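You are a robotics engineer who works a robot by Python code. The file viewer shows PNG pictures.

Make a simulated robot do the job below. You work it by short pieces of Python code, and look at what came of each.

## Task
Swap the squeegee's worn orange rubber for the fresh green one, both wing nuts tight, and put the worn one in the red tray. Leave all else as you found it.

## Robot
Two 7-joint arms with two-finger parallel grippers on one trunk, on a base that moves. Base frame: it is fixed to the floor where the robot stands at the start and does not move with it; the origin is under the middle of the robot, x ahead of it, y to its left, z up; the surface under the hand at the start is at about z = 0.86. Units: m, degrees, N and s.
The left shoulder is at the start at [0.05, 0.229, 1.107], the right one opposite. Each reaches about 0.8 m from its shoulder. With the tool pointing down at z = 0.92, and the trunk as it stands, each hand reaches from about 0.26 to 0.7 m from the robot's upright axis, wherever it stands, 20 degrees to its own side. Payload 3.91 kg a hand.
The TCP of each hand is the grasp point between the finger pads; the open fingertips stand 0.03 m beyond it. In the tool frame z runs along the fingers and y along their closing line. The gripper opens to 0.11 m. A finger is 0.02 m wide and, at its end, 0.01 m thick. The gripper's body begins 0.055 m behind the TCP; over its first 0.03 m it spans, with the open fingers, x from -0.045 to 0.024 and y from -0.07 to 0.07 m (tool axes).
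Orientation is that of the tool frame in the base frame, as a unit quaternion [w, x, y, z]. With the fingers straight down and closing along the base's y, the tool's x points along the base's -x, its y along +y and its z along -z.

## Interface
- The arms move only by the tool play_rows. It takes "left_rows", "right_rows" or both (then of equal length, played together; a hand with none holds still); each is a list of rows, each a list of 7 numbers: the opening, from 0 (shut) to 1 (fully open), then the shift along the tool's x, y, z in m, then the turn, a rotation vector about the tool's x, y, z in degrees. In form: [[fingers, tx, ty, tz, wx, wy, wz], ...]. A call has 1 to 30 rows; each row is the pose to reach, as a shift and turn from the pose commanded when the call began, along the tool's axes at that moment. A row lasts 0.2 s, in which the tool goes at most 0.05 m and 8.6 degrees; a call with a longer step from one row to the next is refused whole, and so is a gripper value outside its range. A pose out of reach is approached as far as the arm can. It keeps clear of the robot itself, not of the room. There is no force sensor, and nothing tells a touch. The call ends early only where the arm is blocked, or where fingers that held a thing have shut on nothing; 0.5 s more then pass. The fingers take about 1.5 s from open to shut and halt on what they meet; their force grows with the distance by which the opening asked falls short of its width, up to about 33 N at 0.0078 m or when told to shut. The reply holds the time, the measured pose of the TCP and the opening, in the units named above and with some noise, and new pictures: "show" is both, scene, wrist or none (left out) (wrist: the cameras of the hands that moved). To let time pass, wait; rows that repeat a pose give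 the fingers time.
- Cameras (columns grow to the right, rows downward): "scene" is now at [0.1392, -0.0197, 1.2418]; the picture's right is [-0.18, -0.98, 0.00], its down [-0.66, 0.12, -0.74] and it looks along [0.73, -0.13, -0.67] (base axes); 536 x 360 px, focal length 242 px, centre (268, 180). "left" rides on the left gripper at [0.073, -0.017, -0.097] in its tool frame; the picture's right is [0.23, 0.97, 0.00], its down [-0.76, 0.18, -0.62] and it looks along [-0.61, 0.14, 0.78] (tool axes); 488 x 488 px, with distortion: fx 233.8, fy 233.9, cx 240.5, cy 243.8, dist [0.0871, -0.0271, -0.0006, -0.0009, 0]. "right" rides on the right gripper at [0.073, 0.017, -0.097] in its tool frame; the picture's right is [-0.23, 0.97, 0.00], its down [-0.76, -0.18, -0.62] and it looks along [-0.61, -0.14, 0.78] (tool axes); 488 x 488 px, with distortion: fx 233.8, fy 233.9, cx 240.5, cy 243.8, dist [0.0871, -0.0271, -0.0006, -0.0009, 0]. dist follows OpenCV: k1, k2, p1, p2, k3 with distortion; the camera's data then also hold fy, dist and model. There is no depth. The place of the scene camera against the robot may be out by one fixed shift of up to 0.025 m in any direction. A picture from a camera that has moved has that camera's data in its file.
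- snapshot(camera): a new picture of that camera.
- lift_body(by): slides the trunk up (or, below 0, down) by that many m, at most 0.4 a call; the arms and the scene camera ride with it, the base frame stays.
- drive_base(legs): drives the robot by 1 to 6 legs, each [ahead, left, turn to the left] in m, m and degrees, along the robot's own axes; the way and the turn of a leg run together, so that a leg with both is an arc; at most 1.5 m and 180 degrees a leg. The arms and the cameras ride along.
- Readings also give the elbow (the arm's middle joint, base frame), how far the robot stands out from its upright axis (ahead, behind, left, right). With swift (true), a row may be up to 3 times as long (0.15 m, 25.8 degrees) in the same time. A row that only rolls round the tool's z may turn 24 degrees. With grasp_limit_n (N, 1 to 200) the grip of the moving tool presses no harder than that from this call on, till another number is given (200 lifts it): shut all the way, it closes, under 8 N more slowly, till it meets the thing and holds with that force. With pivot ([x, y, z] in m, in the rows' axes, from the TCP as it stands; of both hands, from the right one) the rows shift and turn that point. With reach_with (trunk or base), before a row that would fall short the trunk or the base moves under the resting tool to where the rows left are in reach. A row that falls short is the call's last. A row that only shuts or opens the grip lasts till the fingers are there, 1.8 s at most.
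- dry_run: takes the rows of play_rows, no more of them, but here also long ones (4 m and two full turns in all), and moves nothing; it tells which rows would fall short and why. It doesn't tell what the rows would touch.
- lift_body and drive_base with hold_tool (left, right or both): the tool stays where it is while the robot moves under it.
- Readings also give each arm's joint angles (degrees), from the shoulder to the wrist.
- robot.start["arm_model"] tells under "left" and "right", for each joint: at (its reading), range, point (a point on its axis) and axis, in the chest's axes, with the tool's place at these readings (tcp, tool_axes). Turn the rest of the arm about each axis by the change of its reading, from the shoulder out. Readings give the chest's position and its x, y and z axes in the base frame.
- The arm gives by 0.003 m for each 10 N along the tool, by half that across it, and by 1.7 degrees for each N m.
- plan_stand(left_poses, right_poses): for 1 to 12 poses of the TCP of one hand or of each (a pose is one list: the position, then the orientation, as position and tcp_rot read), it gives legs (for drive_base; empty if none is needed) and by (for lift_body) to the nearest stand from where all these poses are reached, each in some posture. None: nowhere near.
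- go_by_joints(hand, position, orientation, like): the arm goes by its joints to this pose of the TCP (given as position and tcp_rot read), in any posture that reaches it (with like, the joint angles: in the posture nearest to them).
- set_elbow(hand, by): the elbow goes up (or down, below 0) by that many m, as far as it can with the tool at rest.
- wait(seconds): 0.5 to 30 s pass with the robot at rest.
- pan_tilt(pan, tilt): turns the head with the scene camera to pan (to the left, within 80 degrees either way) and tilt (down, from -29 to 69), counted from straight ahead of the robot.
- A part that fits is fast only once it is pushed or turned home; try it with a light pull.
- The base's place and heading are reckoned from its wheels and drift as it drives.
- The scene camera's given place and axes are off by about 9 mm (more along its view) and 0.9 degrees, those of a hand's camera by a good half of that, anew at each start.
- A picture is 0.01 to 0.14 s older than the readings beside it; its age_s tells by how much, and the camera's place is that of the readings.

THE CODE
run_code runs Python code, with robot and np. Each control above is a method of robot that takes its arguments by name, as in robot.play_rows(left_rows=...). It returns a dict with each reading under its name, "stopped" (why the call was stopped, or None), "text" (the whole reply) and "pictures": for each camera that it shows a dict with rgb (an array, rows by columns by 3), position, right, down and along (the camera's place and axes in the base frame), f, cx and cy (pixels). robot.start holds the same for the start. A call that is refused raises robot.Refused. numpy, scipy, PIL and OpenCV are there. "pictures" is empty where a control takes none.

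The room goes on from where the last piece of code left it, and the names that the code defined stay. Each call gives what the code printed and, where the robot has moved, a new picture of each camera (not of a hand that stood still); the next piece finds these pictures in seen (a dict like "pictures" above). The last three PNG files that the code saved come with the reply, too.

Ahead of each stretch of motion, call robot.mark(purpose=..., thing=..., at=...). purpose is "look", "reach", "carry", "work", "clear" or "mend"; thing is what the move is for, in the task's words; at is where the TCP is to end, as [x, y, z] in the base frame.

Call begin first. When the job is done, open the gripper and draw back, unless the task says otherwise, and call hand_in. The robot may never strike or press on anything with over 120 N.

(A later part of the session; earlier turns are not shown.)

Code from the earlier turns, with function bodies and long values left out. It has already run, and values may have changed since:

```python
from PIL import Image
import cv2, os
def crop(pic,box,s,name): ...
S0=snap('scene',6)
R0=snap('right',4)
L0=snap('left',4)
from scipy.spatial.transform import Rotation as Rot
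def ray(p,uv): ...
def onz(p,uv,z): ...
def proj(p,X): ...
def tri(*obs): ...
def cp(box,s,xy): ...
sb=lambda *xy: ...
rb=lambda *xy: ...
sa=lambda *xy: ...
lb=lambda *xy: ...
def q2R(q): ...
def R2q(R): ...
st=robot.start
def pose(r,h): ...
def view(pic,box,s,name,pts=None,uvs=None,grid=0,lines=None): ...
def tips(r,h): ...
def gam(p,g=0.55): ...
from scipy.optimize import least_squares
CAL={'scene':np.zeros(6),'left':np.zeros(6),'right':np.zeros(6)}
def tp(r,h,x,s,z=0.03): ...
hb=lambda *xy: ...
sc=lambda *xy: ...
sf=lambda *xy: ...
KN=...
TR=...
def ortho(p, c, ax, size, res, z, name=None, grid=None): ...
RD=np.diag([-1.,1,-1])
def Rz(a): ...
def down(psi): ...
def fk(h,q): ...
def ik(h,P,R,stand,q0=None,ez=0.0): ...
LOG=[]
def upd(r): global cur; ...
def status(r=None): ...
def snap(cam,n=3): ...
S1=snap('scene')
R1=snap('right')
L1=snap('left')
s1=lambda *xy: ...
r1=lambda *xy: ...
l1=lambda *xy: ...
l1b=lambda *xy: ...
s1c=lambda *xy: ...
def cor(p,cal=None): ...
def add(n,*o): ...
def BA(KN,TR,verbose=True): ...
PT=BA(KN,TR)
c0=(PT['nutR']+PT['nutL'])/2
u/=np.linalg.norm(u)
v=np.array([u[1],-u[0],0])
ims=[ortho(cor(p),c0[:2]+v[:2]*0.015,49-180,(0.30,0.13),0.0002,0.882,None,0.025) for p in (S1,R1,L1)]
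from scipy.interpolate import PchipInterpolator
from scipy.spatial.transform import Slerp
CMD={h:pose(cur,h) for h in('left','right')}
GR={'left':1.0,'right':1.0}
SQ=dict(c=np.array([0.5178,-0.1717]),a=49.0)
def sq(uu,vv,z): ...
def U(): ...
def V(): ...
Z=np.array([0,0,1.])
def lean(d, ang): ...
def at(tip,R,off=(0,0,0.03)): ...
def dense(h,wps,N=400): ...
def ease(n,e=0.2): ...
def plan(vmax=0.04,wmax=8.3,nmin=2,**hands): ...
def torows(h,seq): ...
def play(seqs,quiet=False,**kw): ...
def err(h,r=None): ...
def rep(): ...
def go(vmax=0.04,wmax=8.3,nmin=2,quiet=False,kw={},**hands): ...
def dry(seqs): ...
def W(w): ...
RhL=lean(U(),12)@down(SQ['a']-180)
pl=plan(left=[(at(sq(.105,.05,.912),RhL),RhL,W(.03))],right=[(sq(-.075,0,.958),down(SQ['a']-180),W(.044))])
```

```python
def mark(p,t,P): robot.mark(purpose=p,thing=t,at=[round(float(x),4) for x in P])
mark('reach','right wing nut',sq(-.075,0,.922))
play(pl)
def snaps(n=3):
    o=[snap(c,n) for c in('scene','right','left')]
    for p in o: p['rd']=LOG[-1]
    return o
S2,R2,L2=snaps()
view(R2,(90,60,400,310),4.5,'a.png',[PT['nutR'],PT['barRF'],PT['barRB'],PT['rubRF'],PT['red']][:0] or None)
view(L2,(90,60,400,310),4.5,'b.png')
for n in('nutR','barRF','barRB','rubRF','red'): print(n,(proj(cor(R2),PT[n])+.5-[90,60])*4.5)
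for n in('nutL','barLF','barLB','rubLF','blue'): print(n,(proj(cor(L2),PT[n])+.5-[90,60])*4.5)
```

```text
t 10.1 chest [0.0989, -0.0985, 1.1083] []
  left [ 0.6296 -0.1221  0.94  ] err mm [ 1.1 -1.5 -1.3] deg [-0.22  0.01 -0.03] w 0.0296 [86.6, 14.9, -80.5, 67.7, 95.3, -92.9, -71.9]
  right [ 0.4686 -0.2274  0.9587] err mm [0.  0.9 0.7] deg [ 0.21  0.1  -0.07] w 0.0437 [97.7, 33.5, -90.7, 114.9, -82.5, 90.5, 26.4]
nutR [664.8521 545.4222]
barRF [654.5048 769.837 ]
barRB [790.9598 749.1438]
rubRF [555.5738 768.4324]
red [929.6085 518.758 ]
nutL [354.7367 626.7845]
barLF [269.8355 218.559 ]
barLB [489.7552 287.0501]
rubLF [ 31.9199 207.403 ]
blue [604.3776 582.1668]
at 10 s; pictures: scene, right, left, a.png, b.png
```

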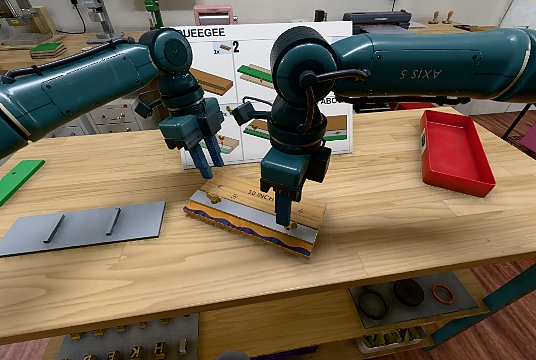

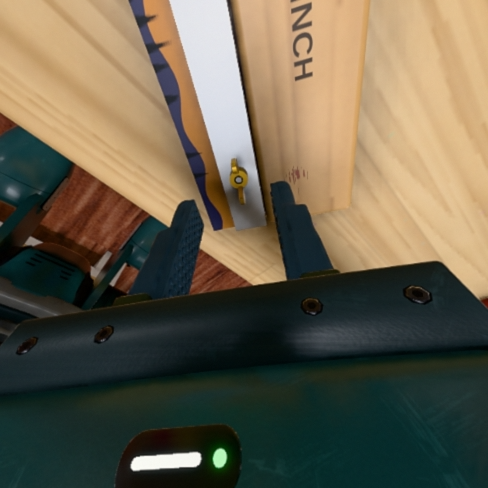

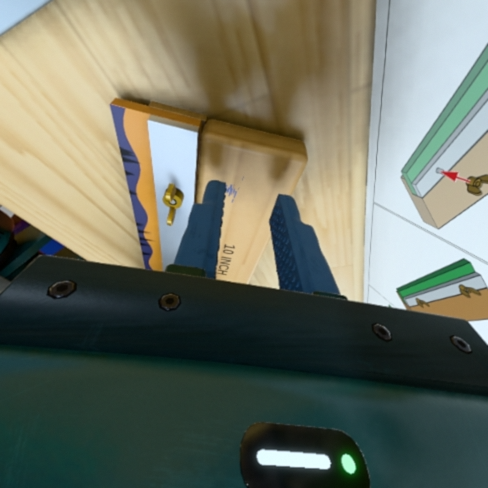

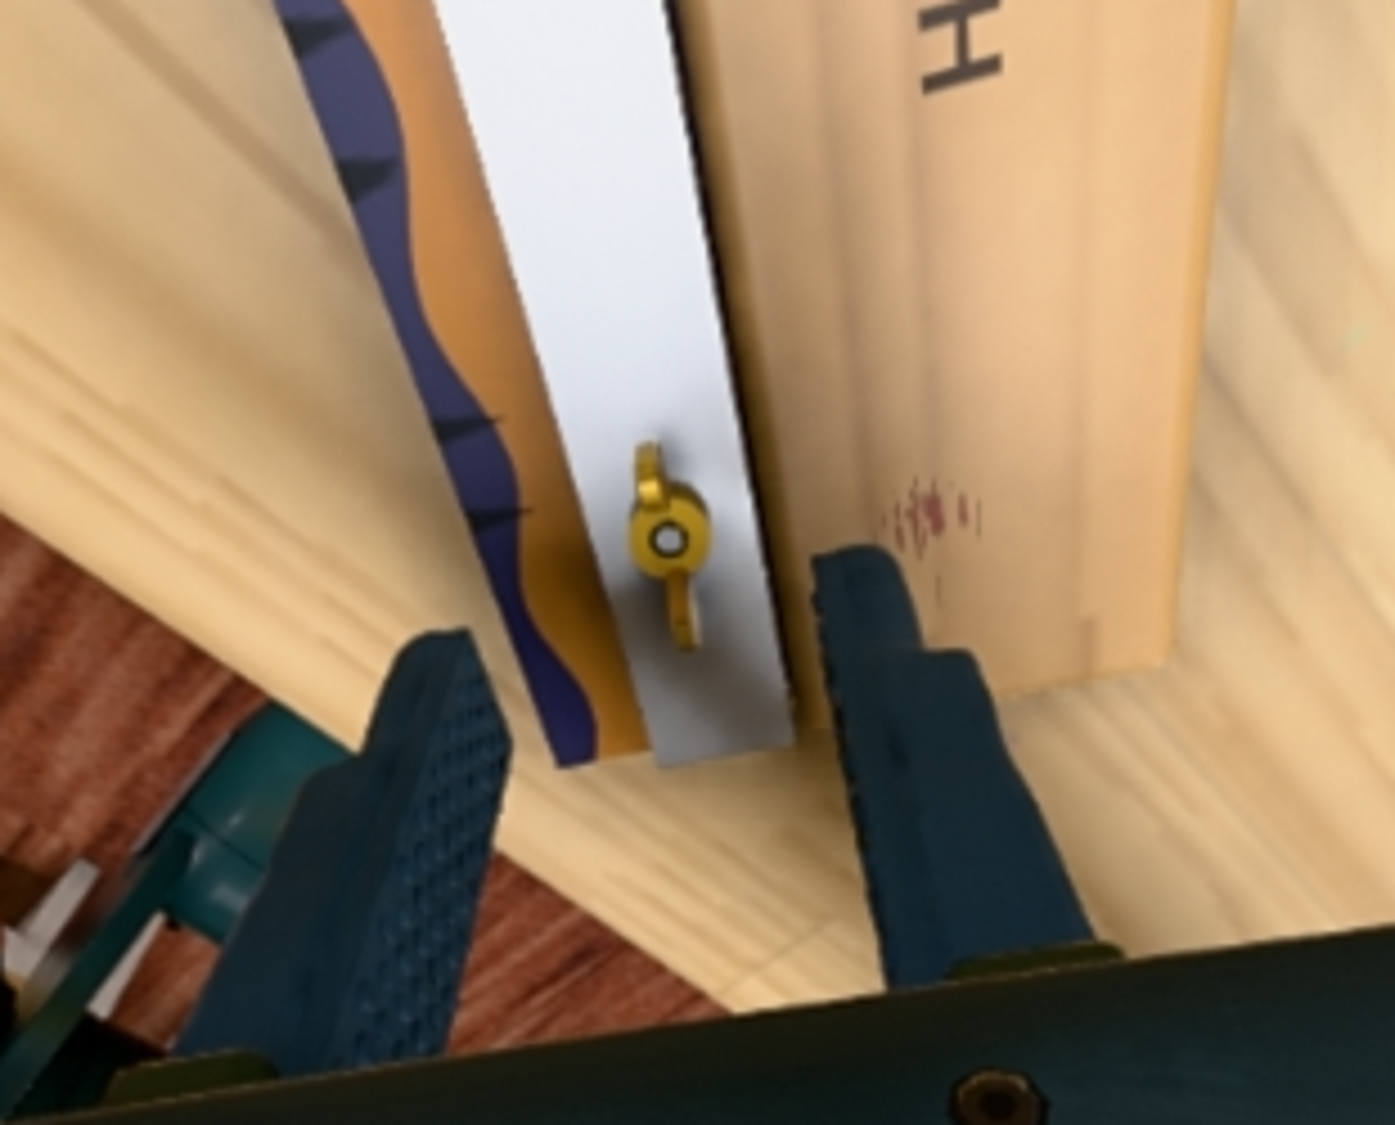

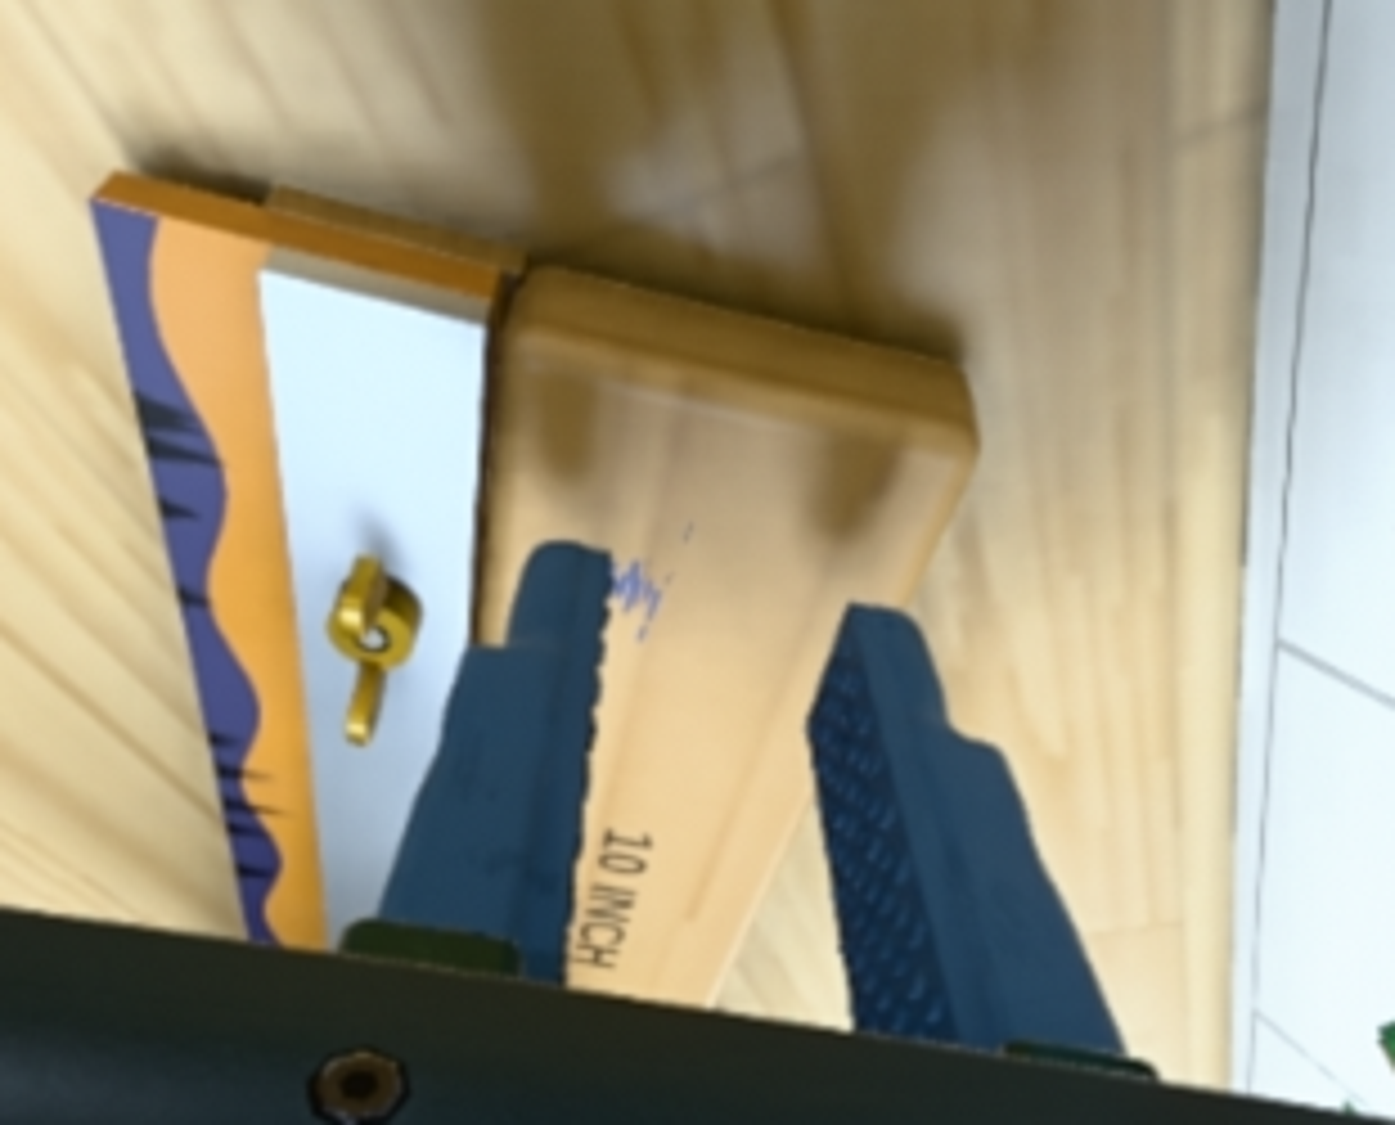

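```python
for p,r in((R0,st),(R1,LOG[0]),(R2,cur),(L0,st),(L1,LOG[0]),(L2,cur)):
    P,R=pose(r,p['cam']);cor(p);print(p['cam'],R.T@(p['position']-P)*1000,Rot.from_matrix(R.T@p['_M']).as_euler('ZXZ',degrees=True))
h2=lambda *xy:cp((90,60),4.5,xy)
add('nutR',(R2,h2(668,540)));add('barRF',(R2,h2(659,768)));add('barRB',(R2,h2(794,746)));add('rubRF',(R2,h2(557,769)));add('red',(R2,h2(932,516)))
add('nutL',(L2,h2(373,637)));add('barLF',(L2,h2(259,269)));add('barLB',(L2,h2(487,323)));add('rubLF',(L2,h2(90,202)));add('blue',(L2,h2(632,587)))
KN+=[(R2,h2(469,628),tp(cur,'right',.01,-1)),(R2,h2(513,745),tp(cur,'right',-.01,-1)),(R2,h2(812,556),tp(cur,'right',.01,1)),
(L2,h2(612,551),tp(cur,'left',.01,-1)),(L2,h2(849,602),tp(cur,'left',.01,1)),(L2,h2(806,720),tp(cur,'left',-.01,1))]
TR.pop('woodRB');TR.pop('woodLB')
PT=BA(KN,TR)
def tosq(X): d=np.array(X)-sq(0,0,0);return np.round([d@U()*1000,d@V()*1000,d[2]*1000],1)
for n in PT:
    if n[:3] in('nut','bar','red','blu','blk','rub'): print(n,tosq(PT[n]))
view(gam(S2),(120,10,360,240),5,'a.png')
```

```text
right [ 73.4  18.3 -95.9] [ -76.9362   38.5537 -179.9171]
right [ 73.8441  18.7345 -98.9   ] [ -76.944    38.6537 -179.9098]
right [ 73.1856  16.9151 -98.2411] [ -77.0975   38.6608 -179.8718]
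left [ 74.4 -17.8 -97. ] [-103.3224   38.5139 -179.7979]
left [ 72.3629 -17.6081 -98.5   ] [-103.2318   38.4532 -179.7719]
left [ 71.5832 -18.8327 -97.6316] [-102.98     38.551   179.8209]
scene [-0.0105  0.0134  0.0055] [-0.3543  0.6356  0.8803]
left [-0.0006  0.0002  0.0038] [-1.2379 -1.0213  0.3548]
right [ 0.0045 -0.0001  0.0032] [-0.6707 -0.2551 -0.6059]
[ 0.0026 -0.0012 -0.0009]
[-0.7 -2.2] [-0.9  0.2] [-1.  -0.8] [0.2 0.8] [2.7 0.6] [2.3 2.4] [ 1.3 -0.7] [-1.1  1.2] [-0.3  0.9] [-1.7  3.2] [-0.6 -0. ] [0.3 0.8] [ 0.9 -0.5] [1.8 0.5] [-2.7  0.7] [2.5 0.1] [-0.2 -0.9] [-0.5  0.8]
nutR [ 0.4696 -0.2286  0.891 ] [ 0.1 -0.1] [ 0.4 -0. ] [ 0.  -0.2] [-0.1 -0.1] [ 0.7 -0. ] [0.2 0.3]
nutL [ 0.568  -0.1162  0.8915] [0.5 0.1] [0.1 0.6] [0.5 0.3] [0.3 0. ] [-0. -0.]
barRF [ 0.4263 -0.257   0.8823] [ 0.1 -0.1] [0.2 0.5] [-0.2 -0. ] [-0.4 -0.1] [-0.  -0.1] [-0.2 -0.1]
barRB [ 0.4469 -0.2753  0.883 ] [-0.2 -0.2] [-0.1 -0. ] [-0.2  0.1] [-0.1 -0.3] [-0.   0.2] [0.1 0.1]
rubRF [ 0.4098 -0.2428  0.8757] [0.1 0.1] [-0.3 -0.1] [-0.6 -0.5] [ 0.2 -0.3] [-0.3  0. ] [ 0.2 -0.4]
plRF [ 0.5341 -0.0067  0.8654] [0.1 0.1] [-0.1 -0.1] [-0.2  0.2] [-0.   0.3]
plRB [ 0.6169 -0.0184  0.8657] [ 0. -0.] [-0.1 -0. ] [ 0.2 -0. ] [0.3 0. ]
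plLF [0.5717 0.2589 0.8676] [0.5 0.1] [0.2 0.3] [ 0.1 -0.1]
gRF [0.6057 0.3258 0.8682] [-0.8 -0. ] [-0.5 -0.2] [-0.1  0.1]
gLF [0.6194 0.3756 0.8666] [ 0.1 -0.1] [0.2 0.1] [-0.  -0.1]
rib1 [0.5716 0.1736 0.8756] [0.2 0.1] [ 0.1 -0.1] [-0.1 -0.2]
rib2 [0.5582 0.0751 0.8742] [0. 0.] [-0.2 -0.1] [0.1 0. ] [0.3 0.2]
matLF [0.4836 0.3699 0.4609] [-0.2  0.1] [-0.4  0.1]
barLF [ 0.5904 -0.0693  0.8836] [-0.1 -0.9] [-0.1 -0.5] [ 0. -0.]
barLB [ 0.6117 -0.0873  0.8836] [-0.6  0.2] [-0.3  0. ] [0. 0.]
rubLF [ 0.5734 -0.0556  0.8769] [0.9 0.2] [-0.3  0.3] [-0.1 -0.1]
red [ 0.4961 -0.2637  0.8827] [0.1 0.2] [ 0.2 -0.1] [0.1 0.3] [0.1 0.1]
blue [ 0.6068 -0.1306  0.8845] [-0.1 -0.1] [ 0.1 -0. ] [-0.4  0.5] [ 0.1 -0.1] [-0.4 -0.1]
blk [ 0.5696 -0.1554  0.8839] [ 0.1 -0.3] [-0.1 -0.1] [ 0.2 -0.1]
plLB [0.6562 0.2492 0.866 ] [-0.  -0.1] [0.  0.1]
gh1 [0.6649 0.3513 0.8672] [0. 0.] [0. 0.]
gRB [0.8506 0.2686 0.8672] [-0.1 -0.1] [0.1 0.2]
nutR [-74.6   0.9 891. ]
nutL [ 74.9   1.5 891.5]
barRF [-124.4  -13.1  882.3]
barRB [-124.7   14.5  883. ]
rubRF [-124.5  -34.9  875.7]
barLF [124.9 -12.3 883.6]
barLB [125.3  15.5 883.6]
rubLF [124.1 -34.2 876.9]
red [-83.7  44.  882.7]
blue [ 89.4  40.2 884.5]
blk [ 46.3  28.4 883.9]
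at 10 s; pictures: a.png
```

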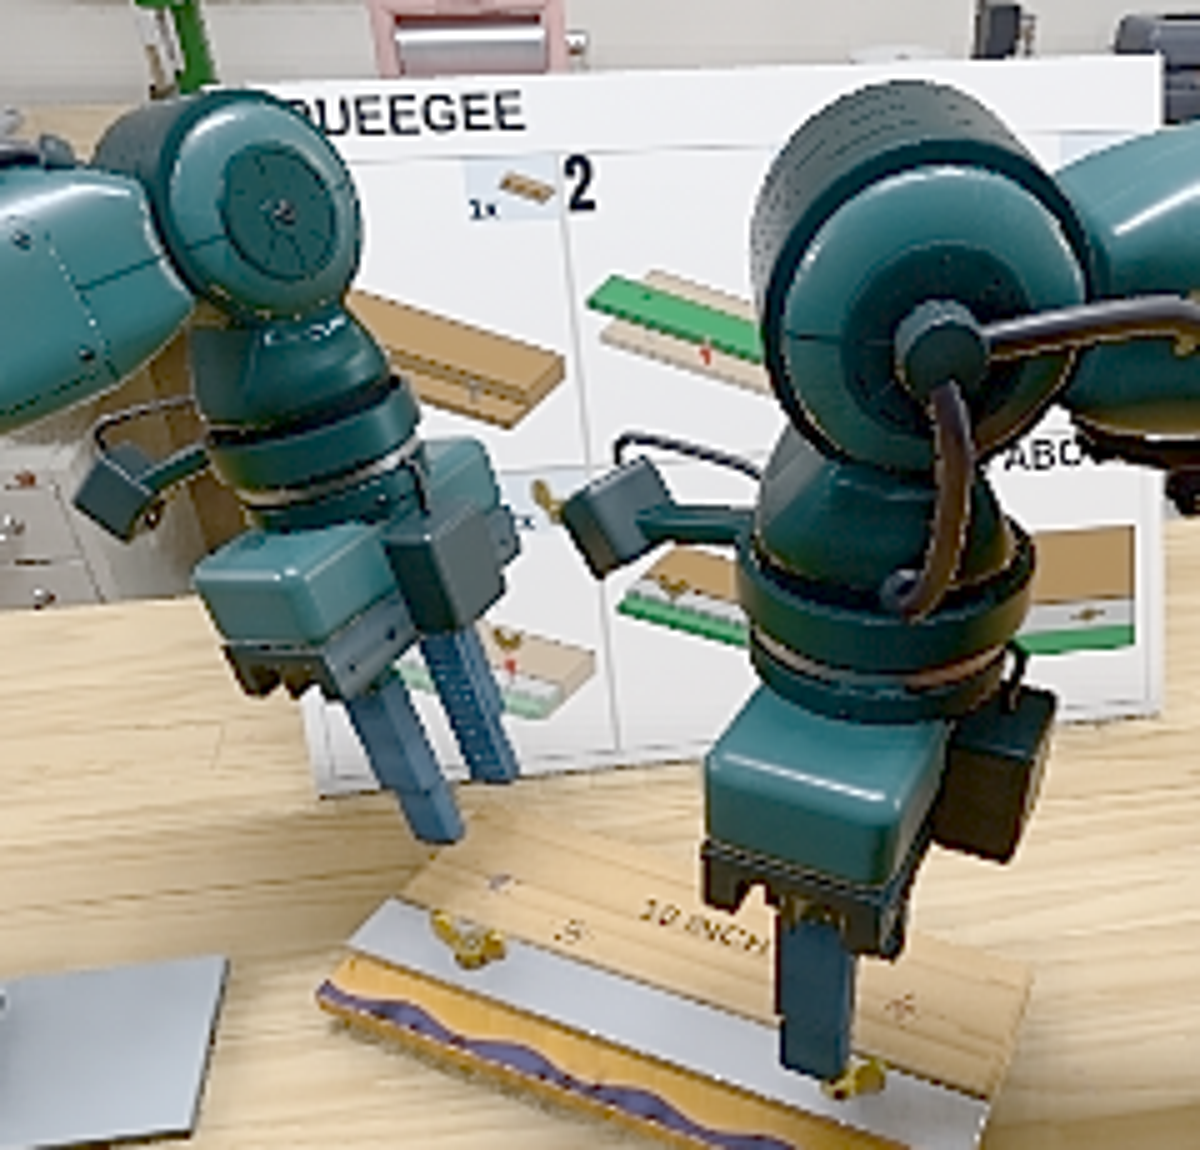

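```python
MT={'right':(np.array([.073,.017,-.097]),Rot.from_euler('ZXZ',[-76.87,38.55,180],degrees=True).as_matrix()),'left':(np.array([.073,-.017,-.097]),Rot.from_euler('ZXZ',[-103.13,38.55,180],degrees=True).as_matrix())}
def tcp(p):
    cor(p);t,M=MT[p['cam']];R=p['_M']@M.T;return p['position']-R@t,R
def ypr(R): return Rot.from_matrix(R@RD.T).as_euler('ZYX',degrees=True)
for p,r in((R0,st),(R1,LOG[0]),(R2,cur),(L0,st),(L1,LOG[0]),(L2,cur)):
    P,R=tcp(p);h=p['cam'];f=fk(h,r[h+'_joint angles']);A=np.array(r['chest axes']).T
    print(h,P,ypr(R),r[h+'_position'],A@f[0]+r['chest position'],ypr(A@f[1]))
for h,a,b in(('right',R1,R2),('left',L1,L2)):
    P0,Q0=pose(LOG[0],h);Pa,Qa=tcp(a);Pb,Qb=tcp(b)
    print(h,CMD[h][0],ypr(CMD[h][1]),Q0.T@(CMD[h][0]-P0),Qa.T@(Pb-Pa))
for i in range(3):
    p=snap('right',1);print(p['position'],p['along'],p['age_s'])
print(seen['right']['position'],cur['text'])
```

```text
right [ 0.3514 -0.2218  1.0495] [ 0.0013 -0.0153  0.0495] [0.3518, -0.2232, 1.0506] [ 0.351  -0.2219  1.0489] [ 0.1085  0.1165 -0.0451]
right [ 0.4251 -0.3555  1.0506] [-5.9559 -0.1138  0.0313] [0.4256, -0.3573, 1.0486] [ 0.4253 -0.3563  1.0495] [-5.9071  0.1165 -0.0451]
right [ 0.4687 -0.2276  0.9601] [-130.9466   -0.0306   -0.1556] [0.4686, -0.2274, 0.9587] [ 0.4686 -0.2276  0.9595] [-131.0264   -0.0593   -0.1766]
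left [0.3335 0.1099 1.1085] [0.0344 0.0639 0.1143] [0.335, 0.1105, 1.1085] [0.3337 0.1108 1.1076] [-0.0819  0.0904  0.0391]
left [ 0.4426 -0.0249  1.1092] [-6.0359  0.1268  0.1161] [0.4422, -0.0243, 1.1078] [ 0.4432 -0.0232  1.1083] [-6.0068  0.0903 -0.0029]
left [ 0.6272 -0.1217  0.9409] [-131.0702  -12.1977    0.0312] [0.6296, -0.1221, 0.94] [ 0.6298 -0.121   0.9406] [-131.0597  -12.2007    0.0981]
right [ 0.4686 -0.2283  0.958 ] [-131.    0.    0.] [-0.0294  0.1328  0.0906] [-0.0299  0.1317  0.0907]
left [ 0.6285 -0.1206  0.9413] [-131.  -12.   -0.] [-0.1953 -0.0764  0.1665] [-0.1942 -0.0773  0.1677]
[ 0.5296 -0.1837  1.057 ] [-0.5065 -0.3645 -0.7813] 0.032
[ 0.5296 -0.1837  1.057 ] [-0.5065 -0.3645 -0.7813] 0.032
[ 0.5296 -0.1837  1.057 ] [-0.5065 -0.3645 -0.7813] 0.032
[ 0.5296 -0.1837  1.057 ] time: 10.1
left_position: [0.6296, -0.1221, 0.94]
left_tcp_rot: [0.045, 0.905, 0.412, -0.096]
left_grip_width: 0.0296
left_joint angles: [86.6, 14.9, -80.5, 67.7, 95.3, -92.9, -71.9]
left_elbow: [0.4828, 0.1526, 1.0909]
right_position: [0.4686, -0.2274, 0.9587]
right_tcp_rot: [-0.002, 0.91, 0.414, 0.0]
right_grip_width: 0.0437
right_joint angles: [97.7, 33.5, -90.7, 114.9, -82.5, 90.5, 26.4]
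right_elbow: [0.3721, -0.5139, 1.1447]
left joints allow a turn about the tool's z of: [100.0, -240.0]
right joints allow a turn about the tool's z of: [170.0, -200.0]
trunk travel left (down, up): [-0.327, 0.176]
robot x, y, heading: [0.0977, -0.0994, -5.9]
stands out: [0.604, 0.295, 0.357, 0.44]
chest position: [0.0989, -0.0985, 1.1083]
chest axes: [[0.9945, -0.1048, 0.0], [0.1048, 0.9945, 0.0001], [0.0, -0.0001, 1.0]]
head pan, tilt: [-10.2, 42.1]
at 10 s; pictures: none, as the robot has not moved
```

```python
def chest(r):
    if r is st: return np.array([0,0,1.108]),np.eye(3)
    Ls=[x for x in LOG if 'chest position' in x]
    c=np.mean([np.array(x['chest position'])+[0,0,x['trunk travel left (down, up)'][0]] for x in Ls],0)-[0,0,r['trunk travel left (down, up)'][0]]
    a=np.mean([np.arctan2(x['chest axes'][0][1],x['chest axes'][0][0]) for x in Ls])
    return c,Rz(np.degrees(a))
def fkp(h,r=None):
    r=r or cur;c,A=chest(r);f=fk(h,r[h+'_joint angles']);return A@f[0]+c,Rot.from_matrix(A@f[1]).as_matrix()
def steady(p):
    h=p['cam']
    if h=='scene': return p
    if 'raw' not in p: p['raw']=tcp(p)
    P,R=fkp(h,p['rd']);P1,R1_=p['raw'];P2,R2_=pose(p['rd'],h)
    P=.7*P+.15*P1+.15*P2;R=Rot.from_matrix([R,R1_,R2_]).mean([.6,.2,.2]).as_matrix()
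    t,M=MT[h];p['position']=P+R@t;p['_M']=R@M;p['right'],p['down'],p['along']=p['_M'].T;p['tcp']=(P,R)
    return p
for p in(S0,R0,L0): p['rd']=st
for p in(S1,R1,L1): p['rd']=LOG[0]
for p in(R0,L0,R1,L1,R2,L2): steady(p)
# finger observations: (picture, uv, picture giving the hand pose, sign x, sign y)
FO=[(R0,hb(1055,110),R0,1,1),(R0,hb(1053,217),R0,-1,1),(R0,hb(392,243),R0,1,-1),(R0,hb(441,329),R0,-1,-1),
(L0,hb(426,95),L0,1,-1),(L0,hb(431,203),L0,-1,-1),(L0,hb(1091,235),L0,1,1),(L0,hb(1046,320),L0,-1,1),
(S0,sc(126,412),L0,-1,1),(S0,sc(97,450),L0,1,1),(S0,sc(1278,357),R0,-1,-1),(S0,sc(1305,381),R0,1,-1),
(R2,h2(469,628),R2,1,-1),(R2,h2(513,745),R2,-1,-1),(R2,h2(812,556),R2,1,1),(L2,h2(612,551),L2,1,-1),(L2,h2(849,602),L2,1,1),(L2,h2(806,720),L2,-1,1)]
# named scalars: value, prior sigma
PR=dict(fx=[.01,.001],fy=[0,.002],fz=[.03,.0007],cx=[.5178,.02],cy=[-.1717,.02],ca=[np.radians(49),.1],zb=[.883,.01],hs=[.008,.003],us=[.075,.002],ul=[.125,.002],vb=[.014,.002],vr=[.036,.003],tb=[.006,.002],zp=[.864,.01])
PV={k:x[0] for k,x in PR.items()}
def SQP(P,uu,vv,dz,k='c'):
    a=P[k+'a'];return np.array([P[k+'x']+uu*np.cos(a)+vv*np.sin(a),P[k+'y']+uu*np.sin(a)-vv*np.cos(a),P['zb']+dz])
def model(P,n):
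    k='c'
    if '@' in n: n,k=n.split('@')
    s=1 if n[3]=='L' else -1
    if n[:3]=='nut': return SQP(P,s*P['us'],0,P['hs'],k)
    if n[:3]=='bar': return SQP(P,s*P['ul'],P['vb']*(1 if n[4]=='B' else -1),0,k)
    if n[:3]=='rub': return SQP(P,s*P['ul'],-P['vr'],-P['tb'],k)
ismod=lambda n:n[:3] in('nut','bar','rub')
def BA2(verbose=True):
    names=[n for n in TR if not ismod(n)]; cams=['scene','left','right'];keys=list(PR)
    X0=[tri(*[(cor(p),uv) for p,uv in TR[n]])[0] for n in names]
    sig=np.array([.012]*3+[.012]*3+([.004]*3+[.007]*3)*2+[.004,.004,.007]+[PR[k][1] for k in keys]);mu=np.array([0]*21+[PR[k][0] for k in keys]);m=len(mu)
    def f(x,show=False):
        cal={c:x[6*i:6*i+6] for i,c in enumerate(cams)};cal['drift0']=x[18:21]; cache={};P=dict(zip(keys,x[21:m]))
        def C(p):
            if id(p) not in cache: cache[id(p)]=cor(p,cal)
            return cache[id(p)]
        r=[(x[:m]-mu)/sig];o=[]
        for p,uv,hp,sx,sy in FO:
            T,R=hp['tcp'];w=hp['rd'][hp['cam']+'_grip_width']/2
            e=proj(C(p),T+R@[sx*P['fx'],sy*(w+P['fy']),P['fz']])-uv;r.append(e/0.8);o.append(np.round(e,1))
        if show: print('fing',*o)
        XX={n:x[m+3*i:m+3*i+3] for i,n in enumerate(names)}
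        for n in TR:
            X=model(P,n) if ismod(n) else XX[n];o=[]
            for p,uv in TR[n]: e=proj(C(p),X)-uv;r.append(e/0.4);o.append(np.round(e,1))
            if n in('red','blue','blk'): r.append([(X[2]-P['zb'])/.001])
            if n[:2]=='pl': r.append([(X[2]-P['zp'])/.0005])
            if show: print(n,X,*o)
        return np.concatenate(r)
    s=least_squares(f,np.concatenate([CAL[c] for c in cams]+[CAL['drift0'],[PV.get(k,PR[k][0]) for k in keys]]+X0),loss='soft_l1',x_scale=0.01,max_nfev=40)
    for i,c in enumerate(cams): CAL[c]=s.x[6*i:6*i+6]
    CAL['drift0']=s.x[18:21];PV.update(zip(keys,s.x[21:m]))
    PT.update({n:s.x[m+3*i:m+3*i+3] for i,n in enumerate(names)});PT.update({n:model(PV,n) for n in TR if ismod(n)})
    sd=np.sqrt(np.diag(np.linalg.inv(s.jac.T@s.jac)))
    for c in cams: print(c,CAL[c][:3],np.degrees(CAL[c][3:]))
    print({k:(round(float(PV[k]),4),round(float(sd[21+i]),4)) for i,k in enumerate(keys)},np.degrees(PV['ca']))
    if verbose: f(s.x,True)
BA2()
```

```text
scene [-0.0095  0.0136  0.0044] [-0.3889  0.5236  0.6993]
left [-0.0026  0.0021  0.0022] [-0.792  -0.6902  0.3733]
right [0.0055 0.001  0.0009] [-0.5926 -0.4952 -0.699 ]
{'fx': (0.0096, 0.0002), 'fy': (0.0015, 0.0003), 'fz': (0.0299, 0.0007), 'cx': (0.5185, 0.0003), 'cy': (-0.1722, 0.0002), 'ca': (0.8544, 0.0017), 'zb': (0.8818, 0.0009), 'hs': (0.0084, 0.0004), 'us': (0.0751, 0.0002), 'ul': (0.1255, 0.0002), 'vb': (0.0141, 0.0001), 'vr': (0.0361, 0.0002), 'tb': (0.0063, 0.0004), 'zp': (0.8642, 0.0015)} 48.95539445625165
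fing [ 0.1 -1.2] [-0. -1.] [ 0.5 -0.1] [ 0.6 -0.4] [ 0.4 -0.4] [ 0.  -0.1] [ 1.5 -0.8] [-0.1 -0.1] [ 0.5 -0.4] [-0.4  1. ] [-0.9  0.1] [-0.6  0.5] [-0.9  1. ] [-0.4  0.5] [-0.6  1.4] [-1.9  1.8] [-0.4  1.7] [-0.2  1.8]
nutR [ 0.4692 -0.2288  0.8903] [ 0.2 -0.3] [0.2 0. ] [-0.1 -0.1] [ 0.1 -0.1] [ 0.8 -0.1] [0.1 0.3]
nutL [ 0.5679 -0.1155  0.8903] [ 0.6 -0.1] [-0.2  0.4] [0.3 0.4] [0.5 0.1] [-0.4 -0.2]
barRF [ 0.4255 -0.2576  0.8818] [ 0.3 -0.3] [0.1 0.6] [-0.3  0.1] [-0.4 -0.3] [-0.1 -0.6] [-0. -0.]
barRB [ 0.4468 -0.2761  0.8818] [-0.1 -0.4] [-0.1  0. ] [-0.3  0.2] [-0.3 -0. ] [0.2 0.2] [ 0.4 -0.5]
rubRF [ 0.4089 -0.2431  0.8756] [ 0.2 -0.3] [-0.3  0.2] [-0.7 -0.4] [ 0.4 -0.4] [-0.2 -0.4] [ 0.4 -0.2]
plRF [ 0.5328 -0.0061  0.8642] [ 0.3 -0. ] [-0.   0.2] [-0.3  0.5] [-0.1  0.1]
plRB [ 0.616  -0.0175  0.8642] [ 0.2 -0. ] [-0.   0.4] [0.1 0.2] [ 0.2 -0. ]
plLF [0.5713 0.2628 0.8644] [0.3 0.2] [0.9 0.4] [-0.1 -0.1]
gRF [0.6035 0.3282 0.867 ] [-0.6 -0.2] [-0.1 -0.1] [-0.2 -0.1]
gLF [0.617  0.3784 0.8654] [ 0.2 -0.2] [0.6 0.2] [-0.1 -0.3]
rib1 [0.5703 0.1751 0.8738] [ 0.5 -0. ] [ 0.2 -0. ] [-0.1 -0.1]
rib2 [0.5572 0.0763 0.8725] [ 0.3 -0. ] [0.  0.1] [0.1 0.2] [0.2 0.1]
matLF [0.4749 0.3665 0.4698] [-0.3  0.2] [-1.   0.1]
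barLF [ 0.5903 -0.0683  0.8818] [-0.3 -0.7] [ 0.2 -0.5] [0.4 0.2]
barLB [ 0.6115 -0.0868  0.8818] [-0.6  0.4] [-0.3 -0. ] [-0.2  0.9]
rubLF [ 0.5737 -0.0539  0.8756] [0.2 0.1] [0.3 0.8] [ 0.1 -0.7]
red [ 0.4961 -0.2644  0.8818] [0.1 0.2] [-0. -0.] [0.1 0.3] [-0. -0.]
blue [ 0.6072 -0.1305  0.8825] [0.  0.1] [-0.1  0.1] [-0.3  0.5] [ 0.3 -0.1] [-0.5 -0.3]
blk [ 0.5703 -0.1551  0.8818] [-0.1 -0.2] [0.1 0. ] [-0.1 -0.3]
plLB [0.6552 0.2517 0.8642] [-0.2 -0. ] [ 0.3 -0. ]
gh1 [0.6638 0.3552 0.865 ] [-0. -0.] [-0. -0.]
gRB [0.8538 0.2737 0.8633] [-0.1 -0.1] [0.1 0.2]
at 10 s; pictures: none, as the robot has not moved
```

```python
SQ.update(c=np.array([PV['cx'],PV['cy']]),a=np.degrees(PV['ca']))
for h,a,b in(('right',R1,R2),('left',L1,L2)):
    P0,Q0=pose(LOG[0],h);d=((a['tcp'][0]-P0)+(b['tcp'][0]-CMD[h][0]))/2
    dr=(Rot.from_matrix(a['tcp'][1]@Q0.T).as_rotvec()+Rot.from_matrix(b['tcp'][1]@CMD[h][1].T).as_rotvec())/2
    print(h,d,np.degrees(dr));CMD[h]=(CMD[h][0]+d,Rot.from_rotvec(dr).as_matrix()@CMD[h][1])
def rep():
    print('t',cur['time'],'trunk',cur['trunk travel left (down, up)'],[l for l in cur['text'].split('\n') if ':' not in l or 'short' in l or 'row' in l])
    for h in('left','right'):
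        e,a=err(h);P,R=fkp(h)
        print(' ',h,tosq(P),'fk-cmd',np.round((P-CMD[h][0])*1000,1),np.round(Rot.from_matrix(R@CMD[h][1].T).as_rotvec(degrees=True),2),'read-cmd',np.round(e,1),np.round(a,2),'w',cur[h+'_grip_width'],cur[h+'_joint angles'])
RhL=lean(U(),12)@down(SQ['a']-180)
mark('reach','right wing nut',sq(-.075,0,.922))
go(vmax=0.01,left=[(at(sq(.103,.05,.8795),RhL),RhL,W(.03))],right=[(sq(-.075,0,.922),down(SQ['a']-180),W(.044))])
def snaps(n=3):
    o=[snap(c,n) for c in('scene','right','left')]
    for p in o: p['rd']=LOG[-1];steady(p)
    return o
S3,R3,L3=snaps()
view(R3,(170,120,320,260),8,'a.png',uvs=[proj(cor(R3),PT[n]) for n in('nutR','barRF','barRB','rubRF','red')])
view(L3,(60,60,370,310),4.5,'b.png',uvs=[proj(cor(L3),PT[n]) for n in('nutL','barLF','barLB','rubLF','blue')])
```

```text
right [-0.0001  0.0008  0.0012] [0.0404 0.0995 0.006 ]
left [ 0.0008 -0.     -0.0001] [-0.0899  0.0681 -0.0431]
t 11.5 trunk [-0.327, 0.176] []
  left [109.4  50.1 913.6] fk-cmd [0.2 0.1 4.7] [ 0.22 -0.16  0.02] read-cmd [-1.5 -1.1  5.7] [ 0.19 -0.3   0.12] w 0.0297 [84.6, 14.8, -82.4, 68.0, 94.0, -90.2, -72.0]
  right [-74.5   0.4 920.7] fk-cmd [ 0.6  0.1 -1.3] [ 0.05  0.2  -0.04] read-cmd [ 0.  -0.2  0.5] [ 0.1   0.05 -0.03] w 0.0437 [93.7, 33.6, -93.7, 115.1, -87.7, 87.2, 26.4]
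at 12 s; pictures: scene, right, left, a.png, b.png
```

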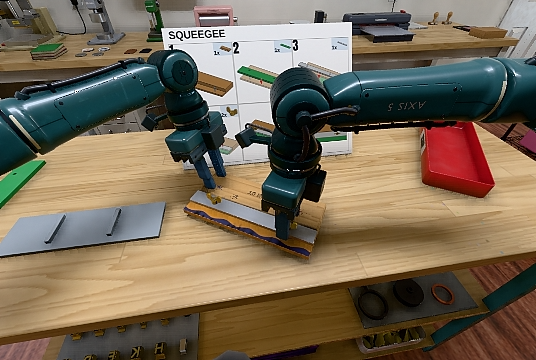

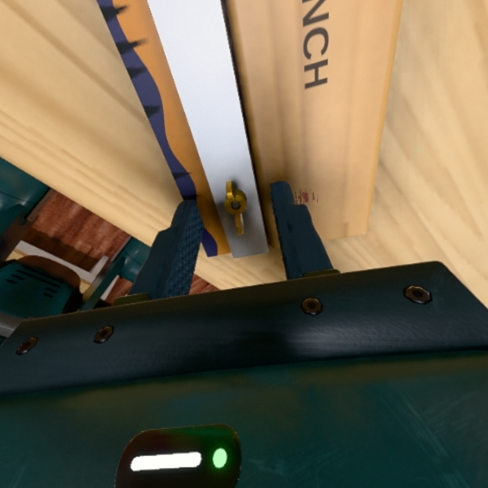

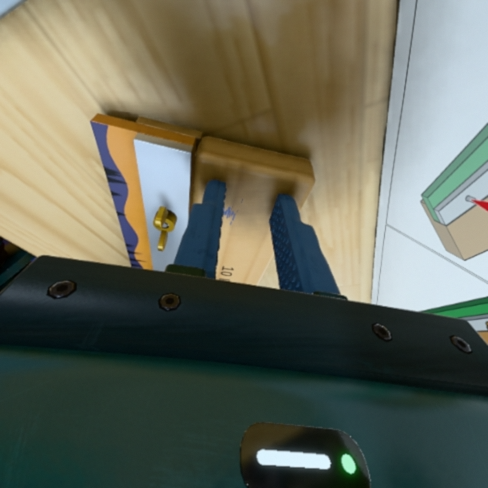

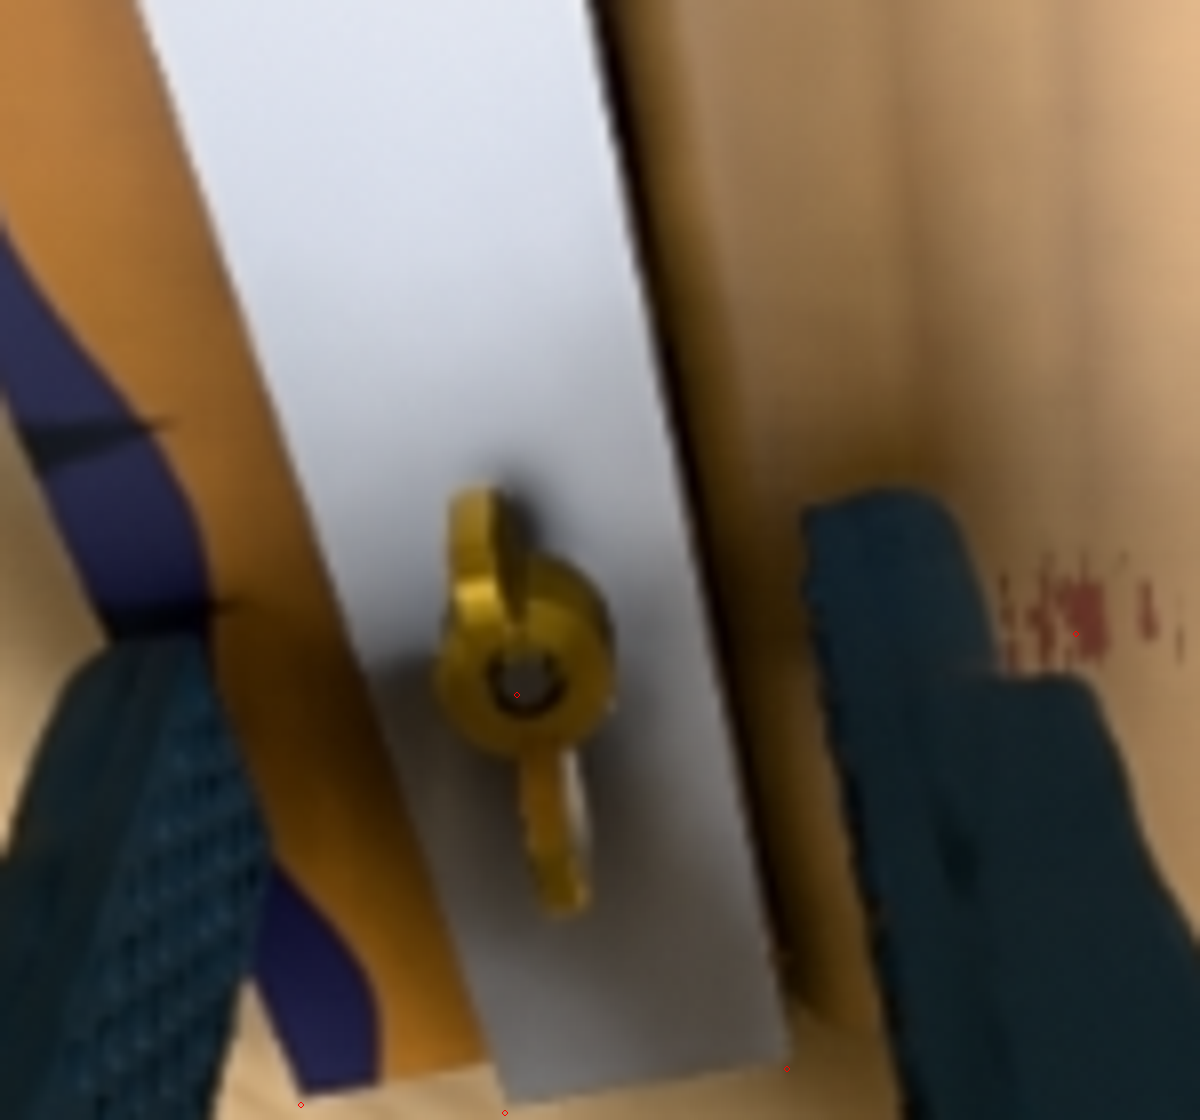

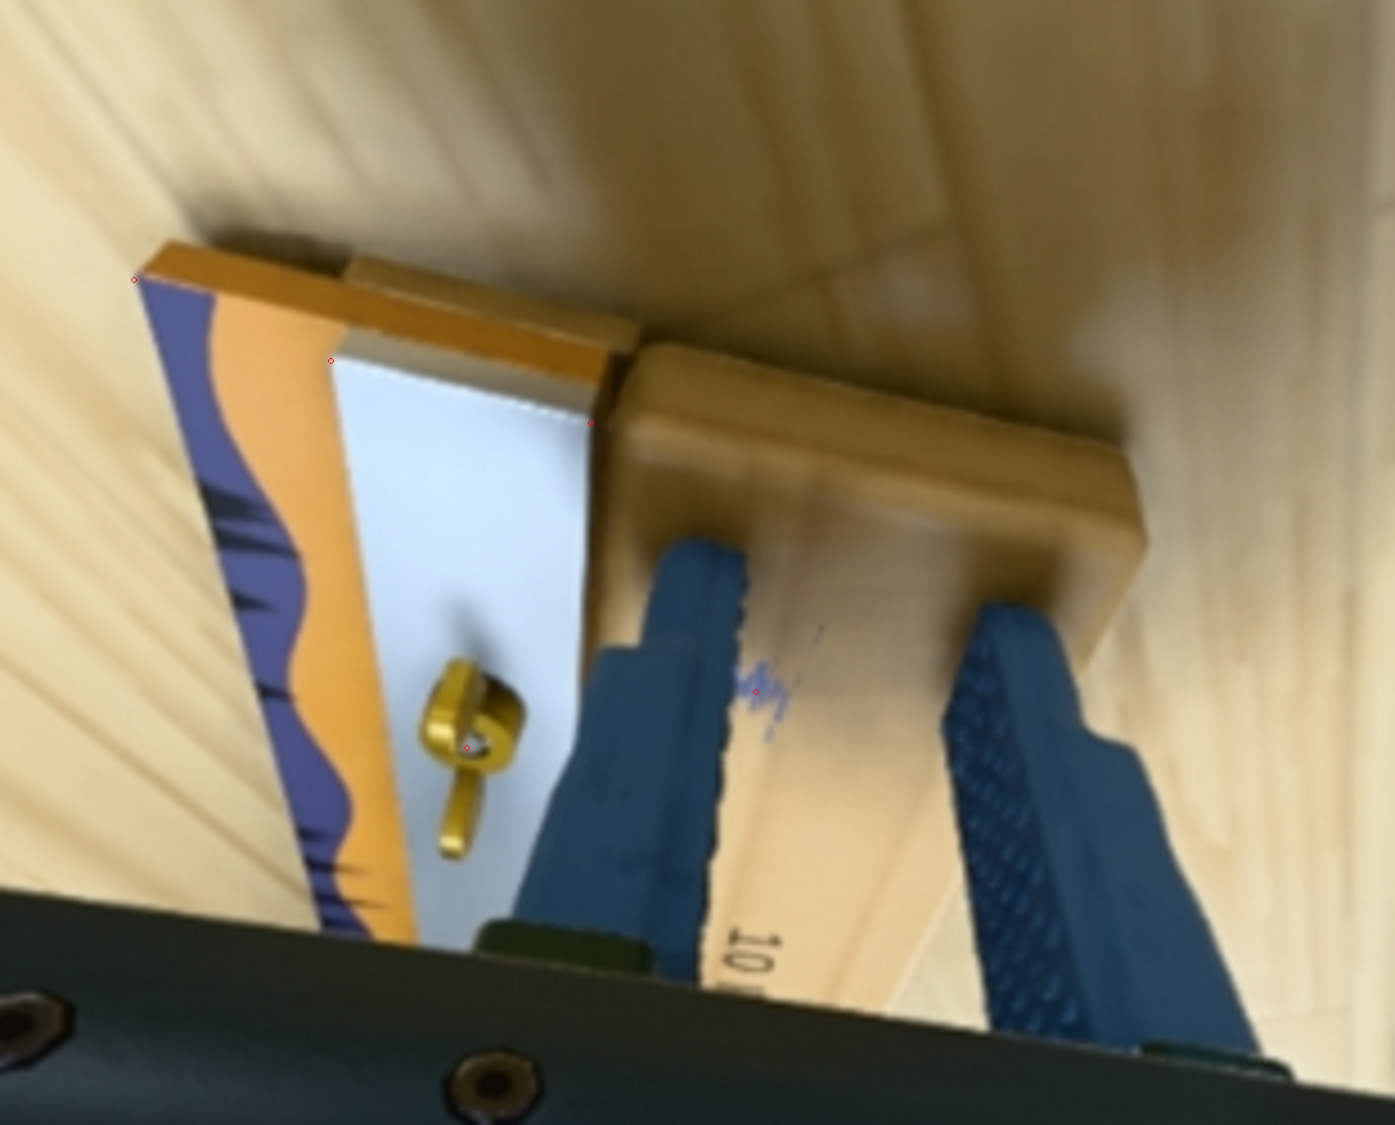

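```python
def intool(p,uv,z):
    T,R=p['tcp'];o,d=ray(cor(p),uv);o=R.T@(o-T);d=R.T@d;return (o+d*(z-o[2])/d[2])*1000
r3=lambda *xy:cp((170,120),8,xy)
print(intool(R3,r3(527,678),.0315))
def grip(h,g,quiet=False,**kw): return play({h:[(CMD[h][0],CMD[h][1],g)]},quiet,**kw)
def roll(h,angs,dz=0,g=None,P1=None):
    P,R=CMD[h];P1=P+[0,0,dz] if P1 is None else P1
    return [(P+(P1-P)*a/angs[-1],Rz(a)@R,GR[h] if g is None else g) for a in angs]
mark('work','right wing nut',CMD['right'][0])
grip('right',0)
R4=snap('right');R4['rd']=LOG[-1];steady(R4)
play({'right':roll('right',[5,13,25,42,63,86,109,132,154,171,180],dz=0.0007)})
S5,R5,L5=snaps()
def side(*ims,name='a.png'):
    ims=[np.array(i) for i in ims];H=max(i.shape[0] for i in ims)
    Image.fromarray(np.concatenate([np.pad(i,((0,H-i.shape[0]),(0,0),(0,0))) for i in ims],1)).save(name)
NB=(195,160,275,260)
side(*[view(gam(p,.7),NB,7,None) for p in(R3,R4,R5)])
```

```text
[ 0.4469  0.9151 31.5   ]
t 13.0 trunk [-0.327, 0.176] []
  left [108.6  50.4 914.5] fk-cmd [-0.1 -0.7  5.7] [ 0.22 -0.25  0.02] read-cmd [-1.5 -1.1  5.7] [ 0.19 -0.3   0.12] w 0.0297 [84.7, 14.7, -82.4, 68.0, 94.0, -90.2, -71.9]
  right [-74.6   0.5 921.8] fk-cmd [ 0.6 -0.  -0.2] [ 0.12  0.04 -0.03] read-cmd [ 0.2 -0.5  0.9] [ 0.15 -0.06 -0.03] w 0.0026 [93.8, 33.7, -93.6, 115.2, -87.7, 87.2, 26.4]
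t 15.6 trunk [-0.327, 0.176] []
  left [108.8  50.4 916.5] fk-cmd [ 0.  -0.6  7.6] [ 0.21 -0.28 -0.02] read-cmd [-1.5 -1.1  5.7] [ 0.19 -0.3   0.12] w 0.0297 [84.9, 14.7, -82.3, 68.0, 94.1, -90.4, -71.9]
  right [-74.4   0.7 924.3] fk-cmd [ 0.9 -0.   1.6] [-0.02  0.03 -0.22] read-cmd [-0.2  0.2 -1. ] [-0.1  -0.05 -0.18] w 0.0026 [92.3, 33.7, -91.4, 115.1, -88.3, 89.1, -153.4]
at 16 s; pictures: scene, right, a.png
```

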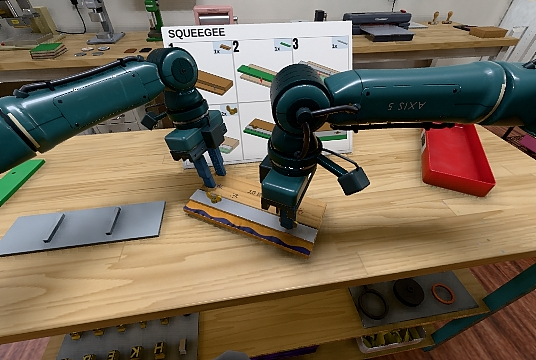

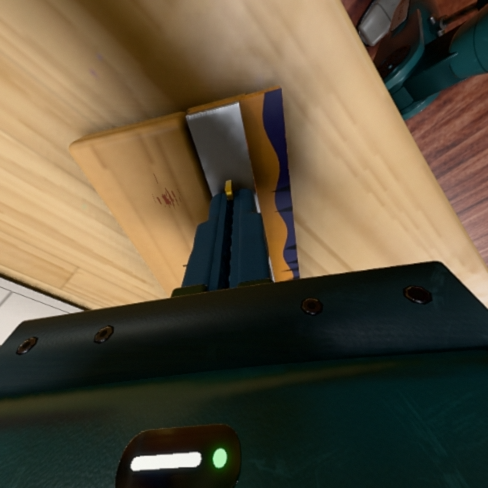

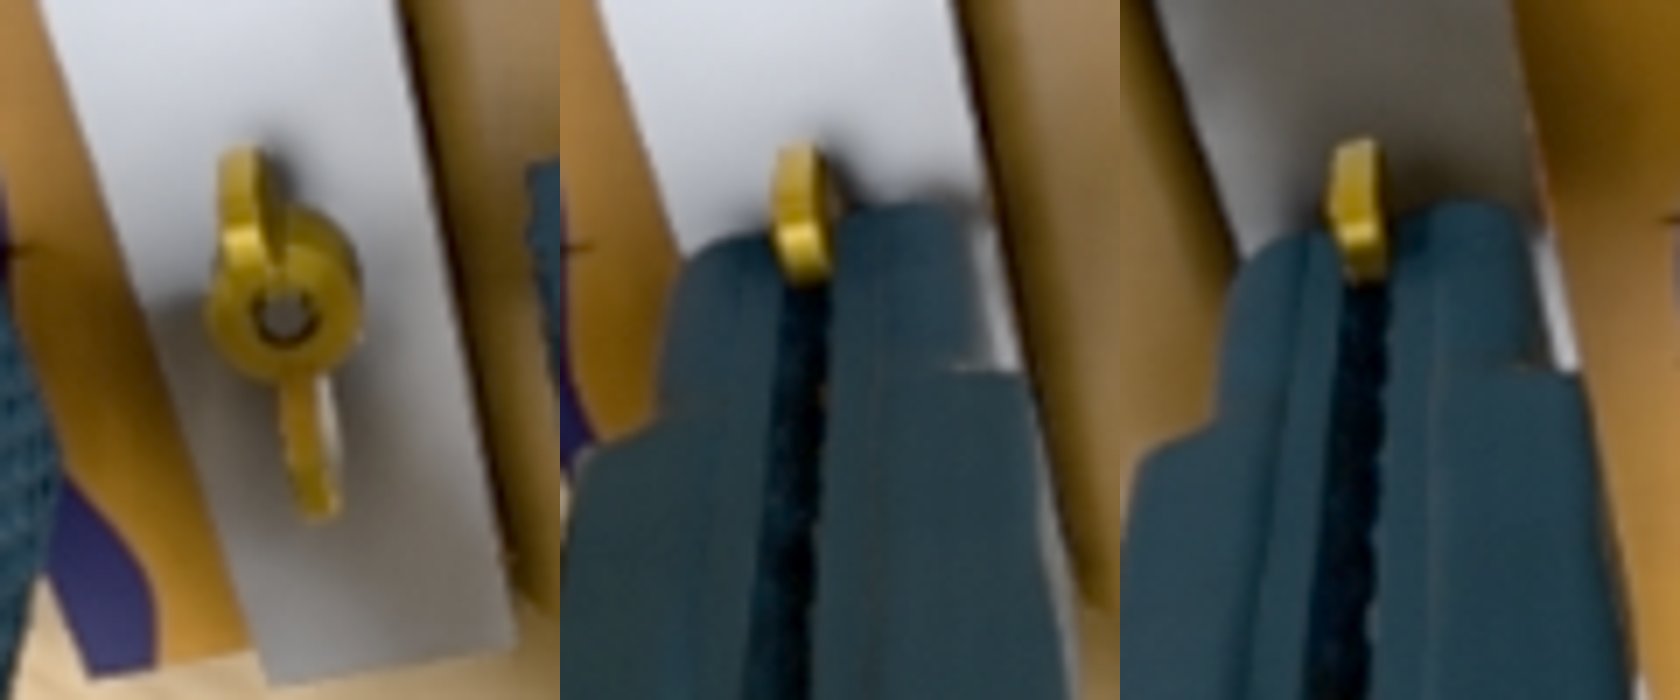

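```python
for x in LOG: print(x['time'],x['chest position'],x['chest axes'],x['trunk travel left (down, up)'],x['left_elbow'],x['right_elbow'])
for p in(S0,S1,S2,S3,S5): print(p['position'],p['along'])
view(gam(R5,.8),(60,70,330,290),5.5,'a.png',uvs=[proj(cor(R5),PT[n]) for n in('barRF','barRB','rubRF','red')])
print(np.abs(L5['rgb'].astype(int)-L3['rgb'])[100:260,80:330].mean())
```

```text
5.9 [0.0989, -0.0984, 1.108] [[0.9945, -0.1048, 0.0], [0.1048, 0.9945, 0.0], [0.0, 0.0, 1.0]] [-0.327, 0.176] [0.4238, 0.2643, 1.2186] [0.2946, -0.5943, 1.1077]
10.1 [0.0989, -0.0985, 1.1083] [[0.9945, -0.1048, 0.0], [0.1048, 0.9945, 0.0001], [0.0, -0.0001, 1.0]] [-0.327, 0.176] [0.4828, 0.1526, 1.0909] [0.3721, -0.5139, 1.1447]
11.5 [0.0977, -0.0982, 1.109] [[0.9945, -0.1048, 0.0013], [0.1048, 0.9945, 0.0], [-0.0013, 0.0001, 1.0]] [-0.327, 0.176] [0.4819, 0.15, 1.084] [0.373, -0.5148, 1.1238]
13.0 [0.0977, -0.0982, 1.1087] [[0.9945, -0.1048, 0.0013], [0.1048, 0.9945, -0.0001], [-0.0013, 0.0002, 1.0]] [-0.327, 0.176] [0.4819, 0.15, 1.084] [0.3744, -0.5164, 1.1257]
15.6 [0.0983, -0.0979, 1.107] [[0.9945, -0.1048, 0.0013], [0.1048, 0.9945, -0.0002], [-0.0013, 0.0003, 1.0]] [-0.327, 0.176] [0.4807, 0.1538, 1.0855] [0.374, -0.5139, 1.1186]
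[ 0.1392 -0.0197  1.2418] [ 0.7309 -0.131  -0.6698]
[ 0.235  -0.133   1.2418] [ 0.7131 -0.207  -0.6698]
[ 0.235  -0.1331  1.2421] [ 0.7131 -0.2069 -0.6698]
[ 0.2337 -0.1328  1.2438] [ 0.714  -0.207  -0.6688]
[ 0.2337 -0.1327  1.241 ] [ 0.714  -0.2072 -0.6688]
3.2832
at 16 s; pictures: a.png
```

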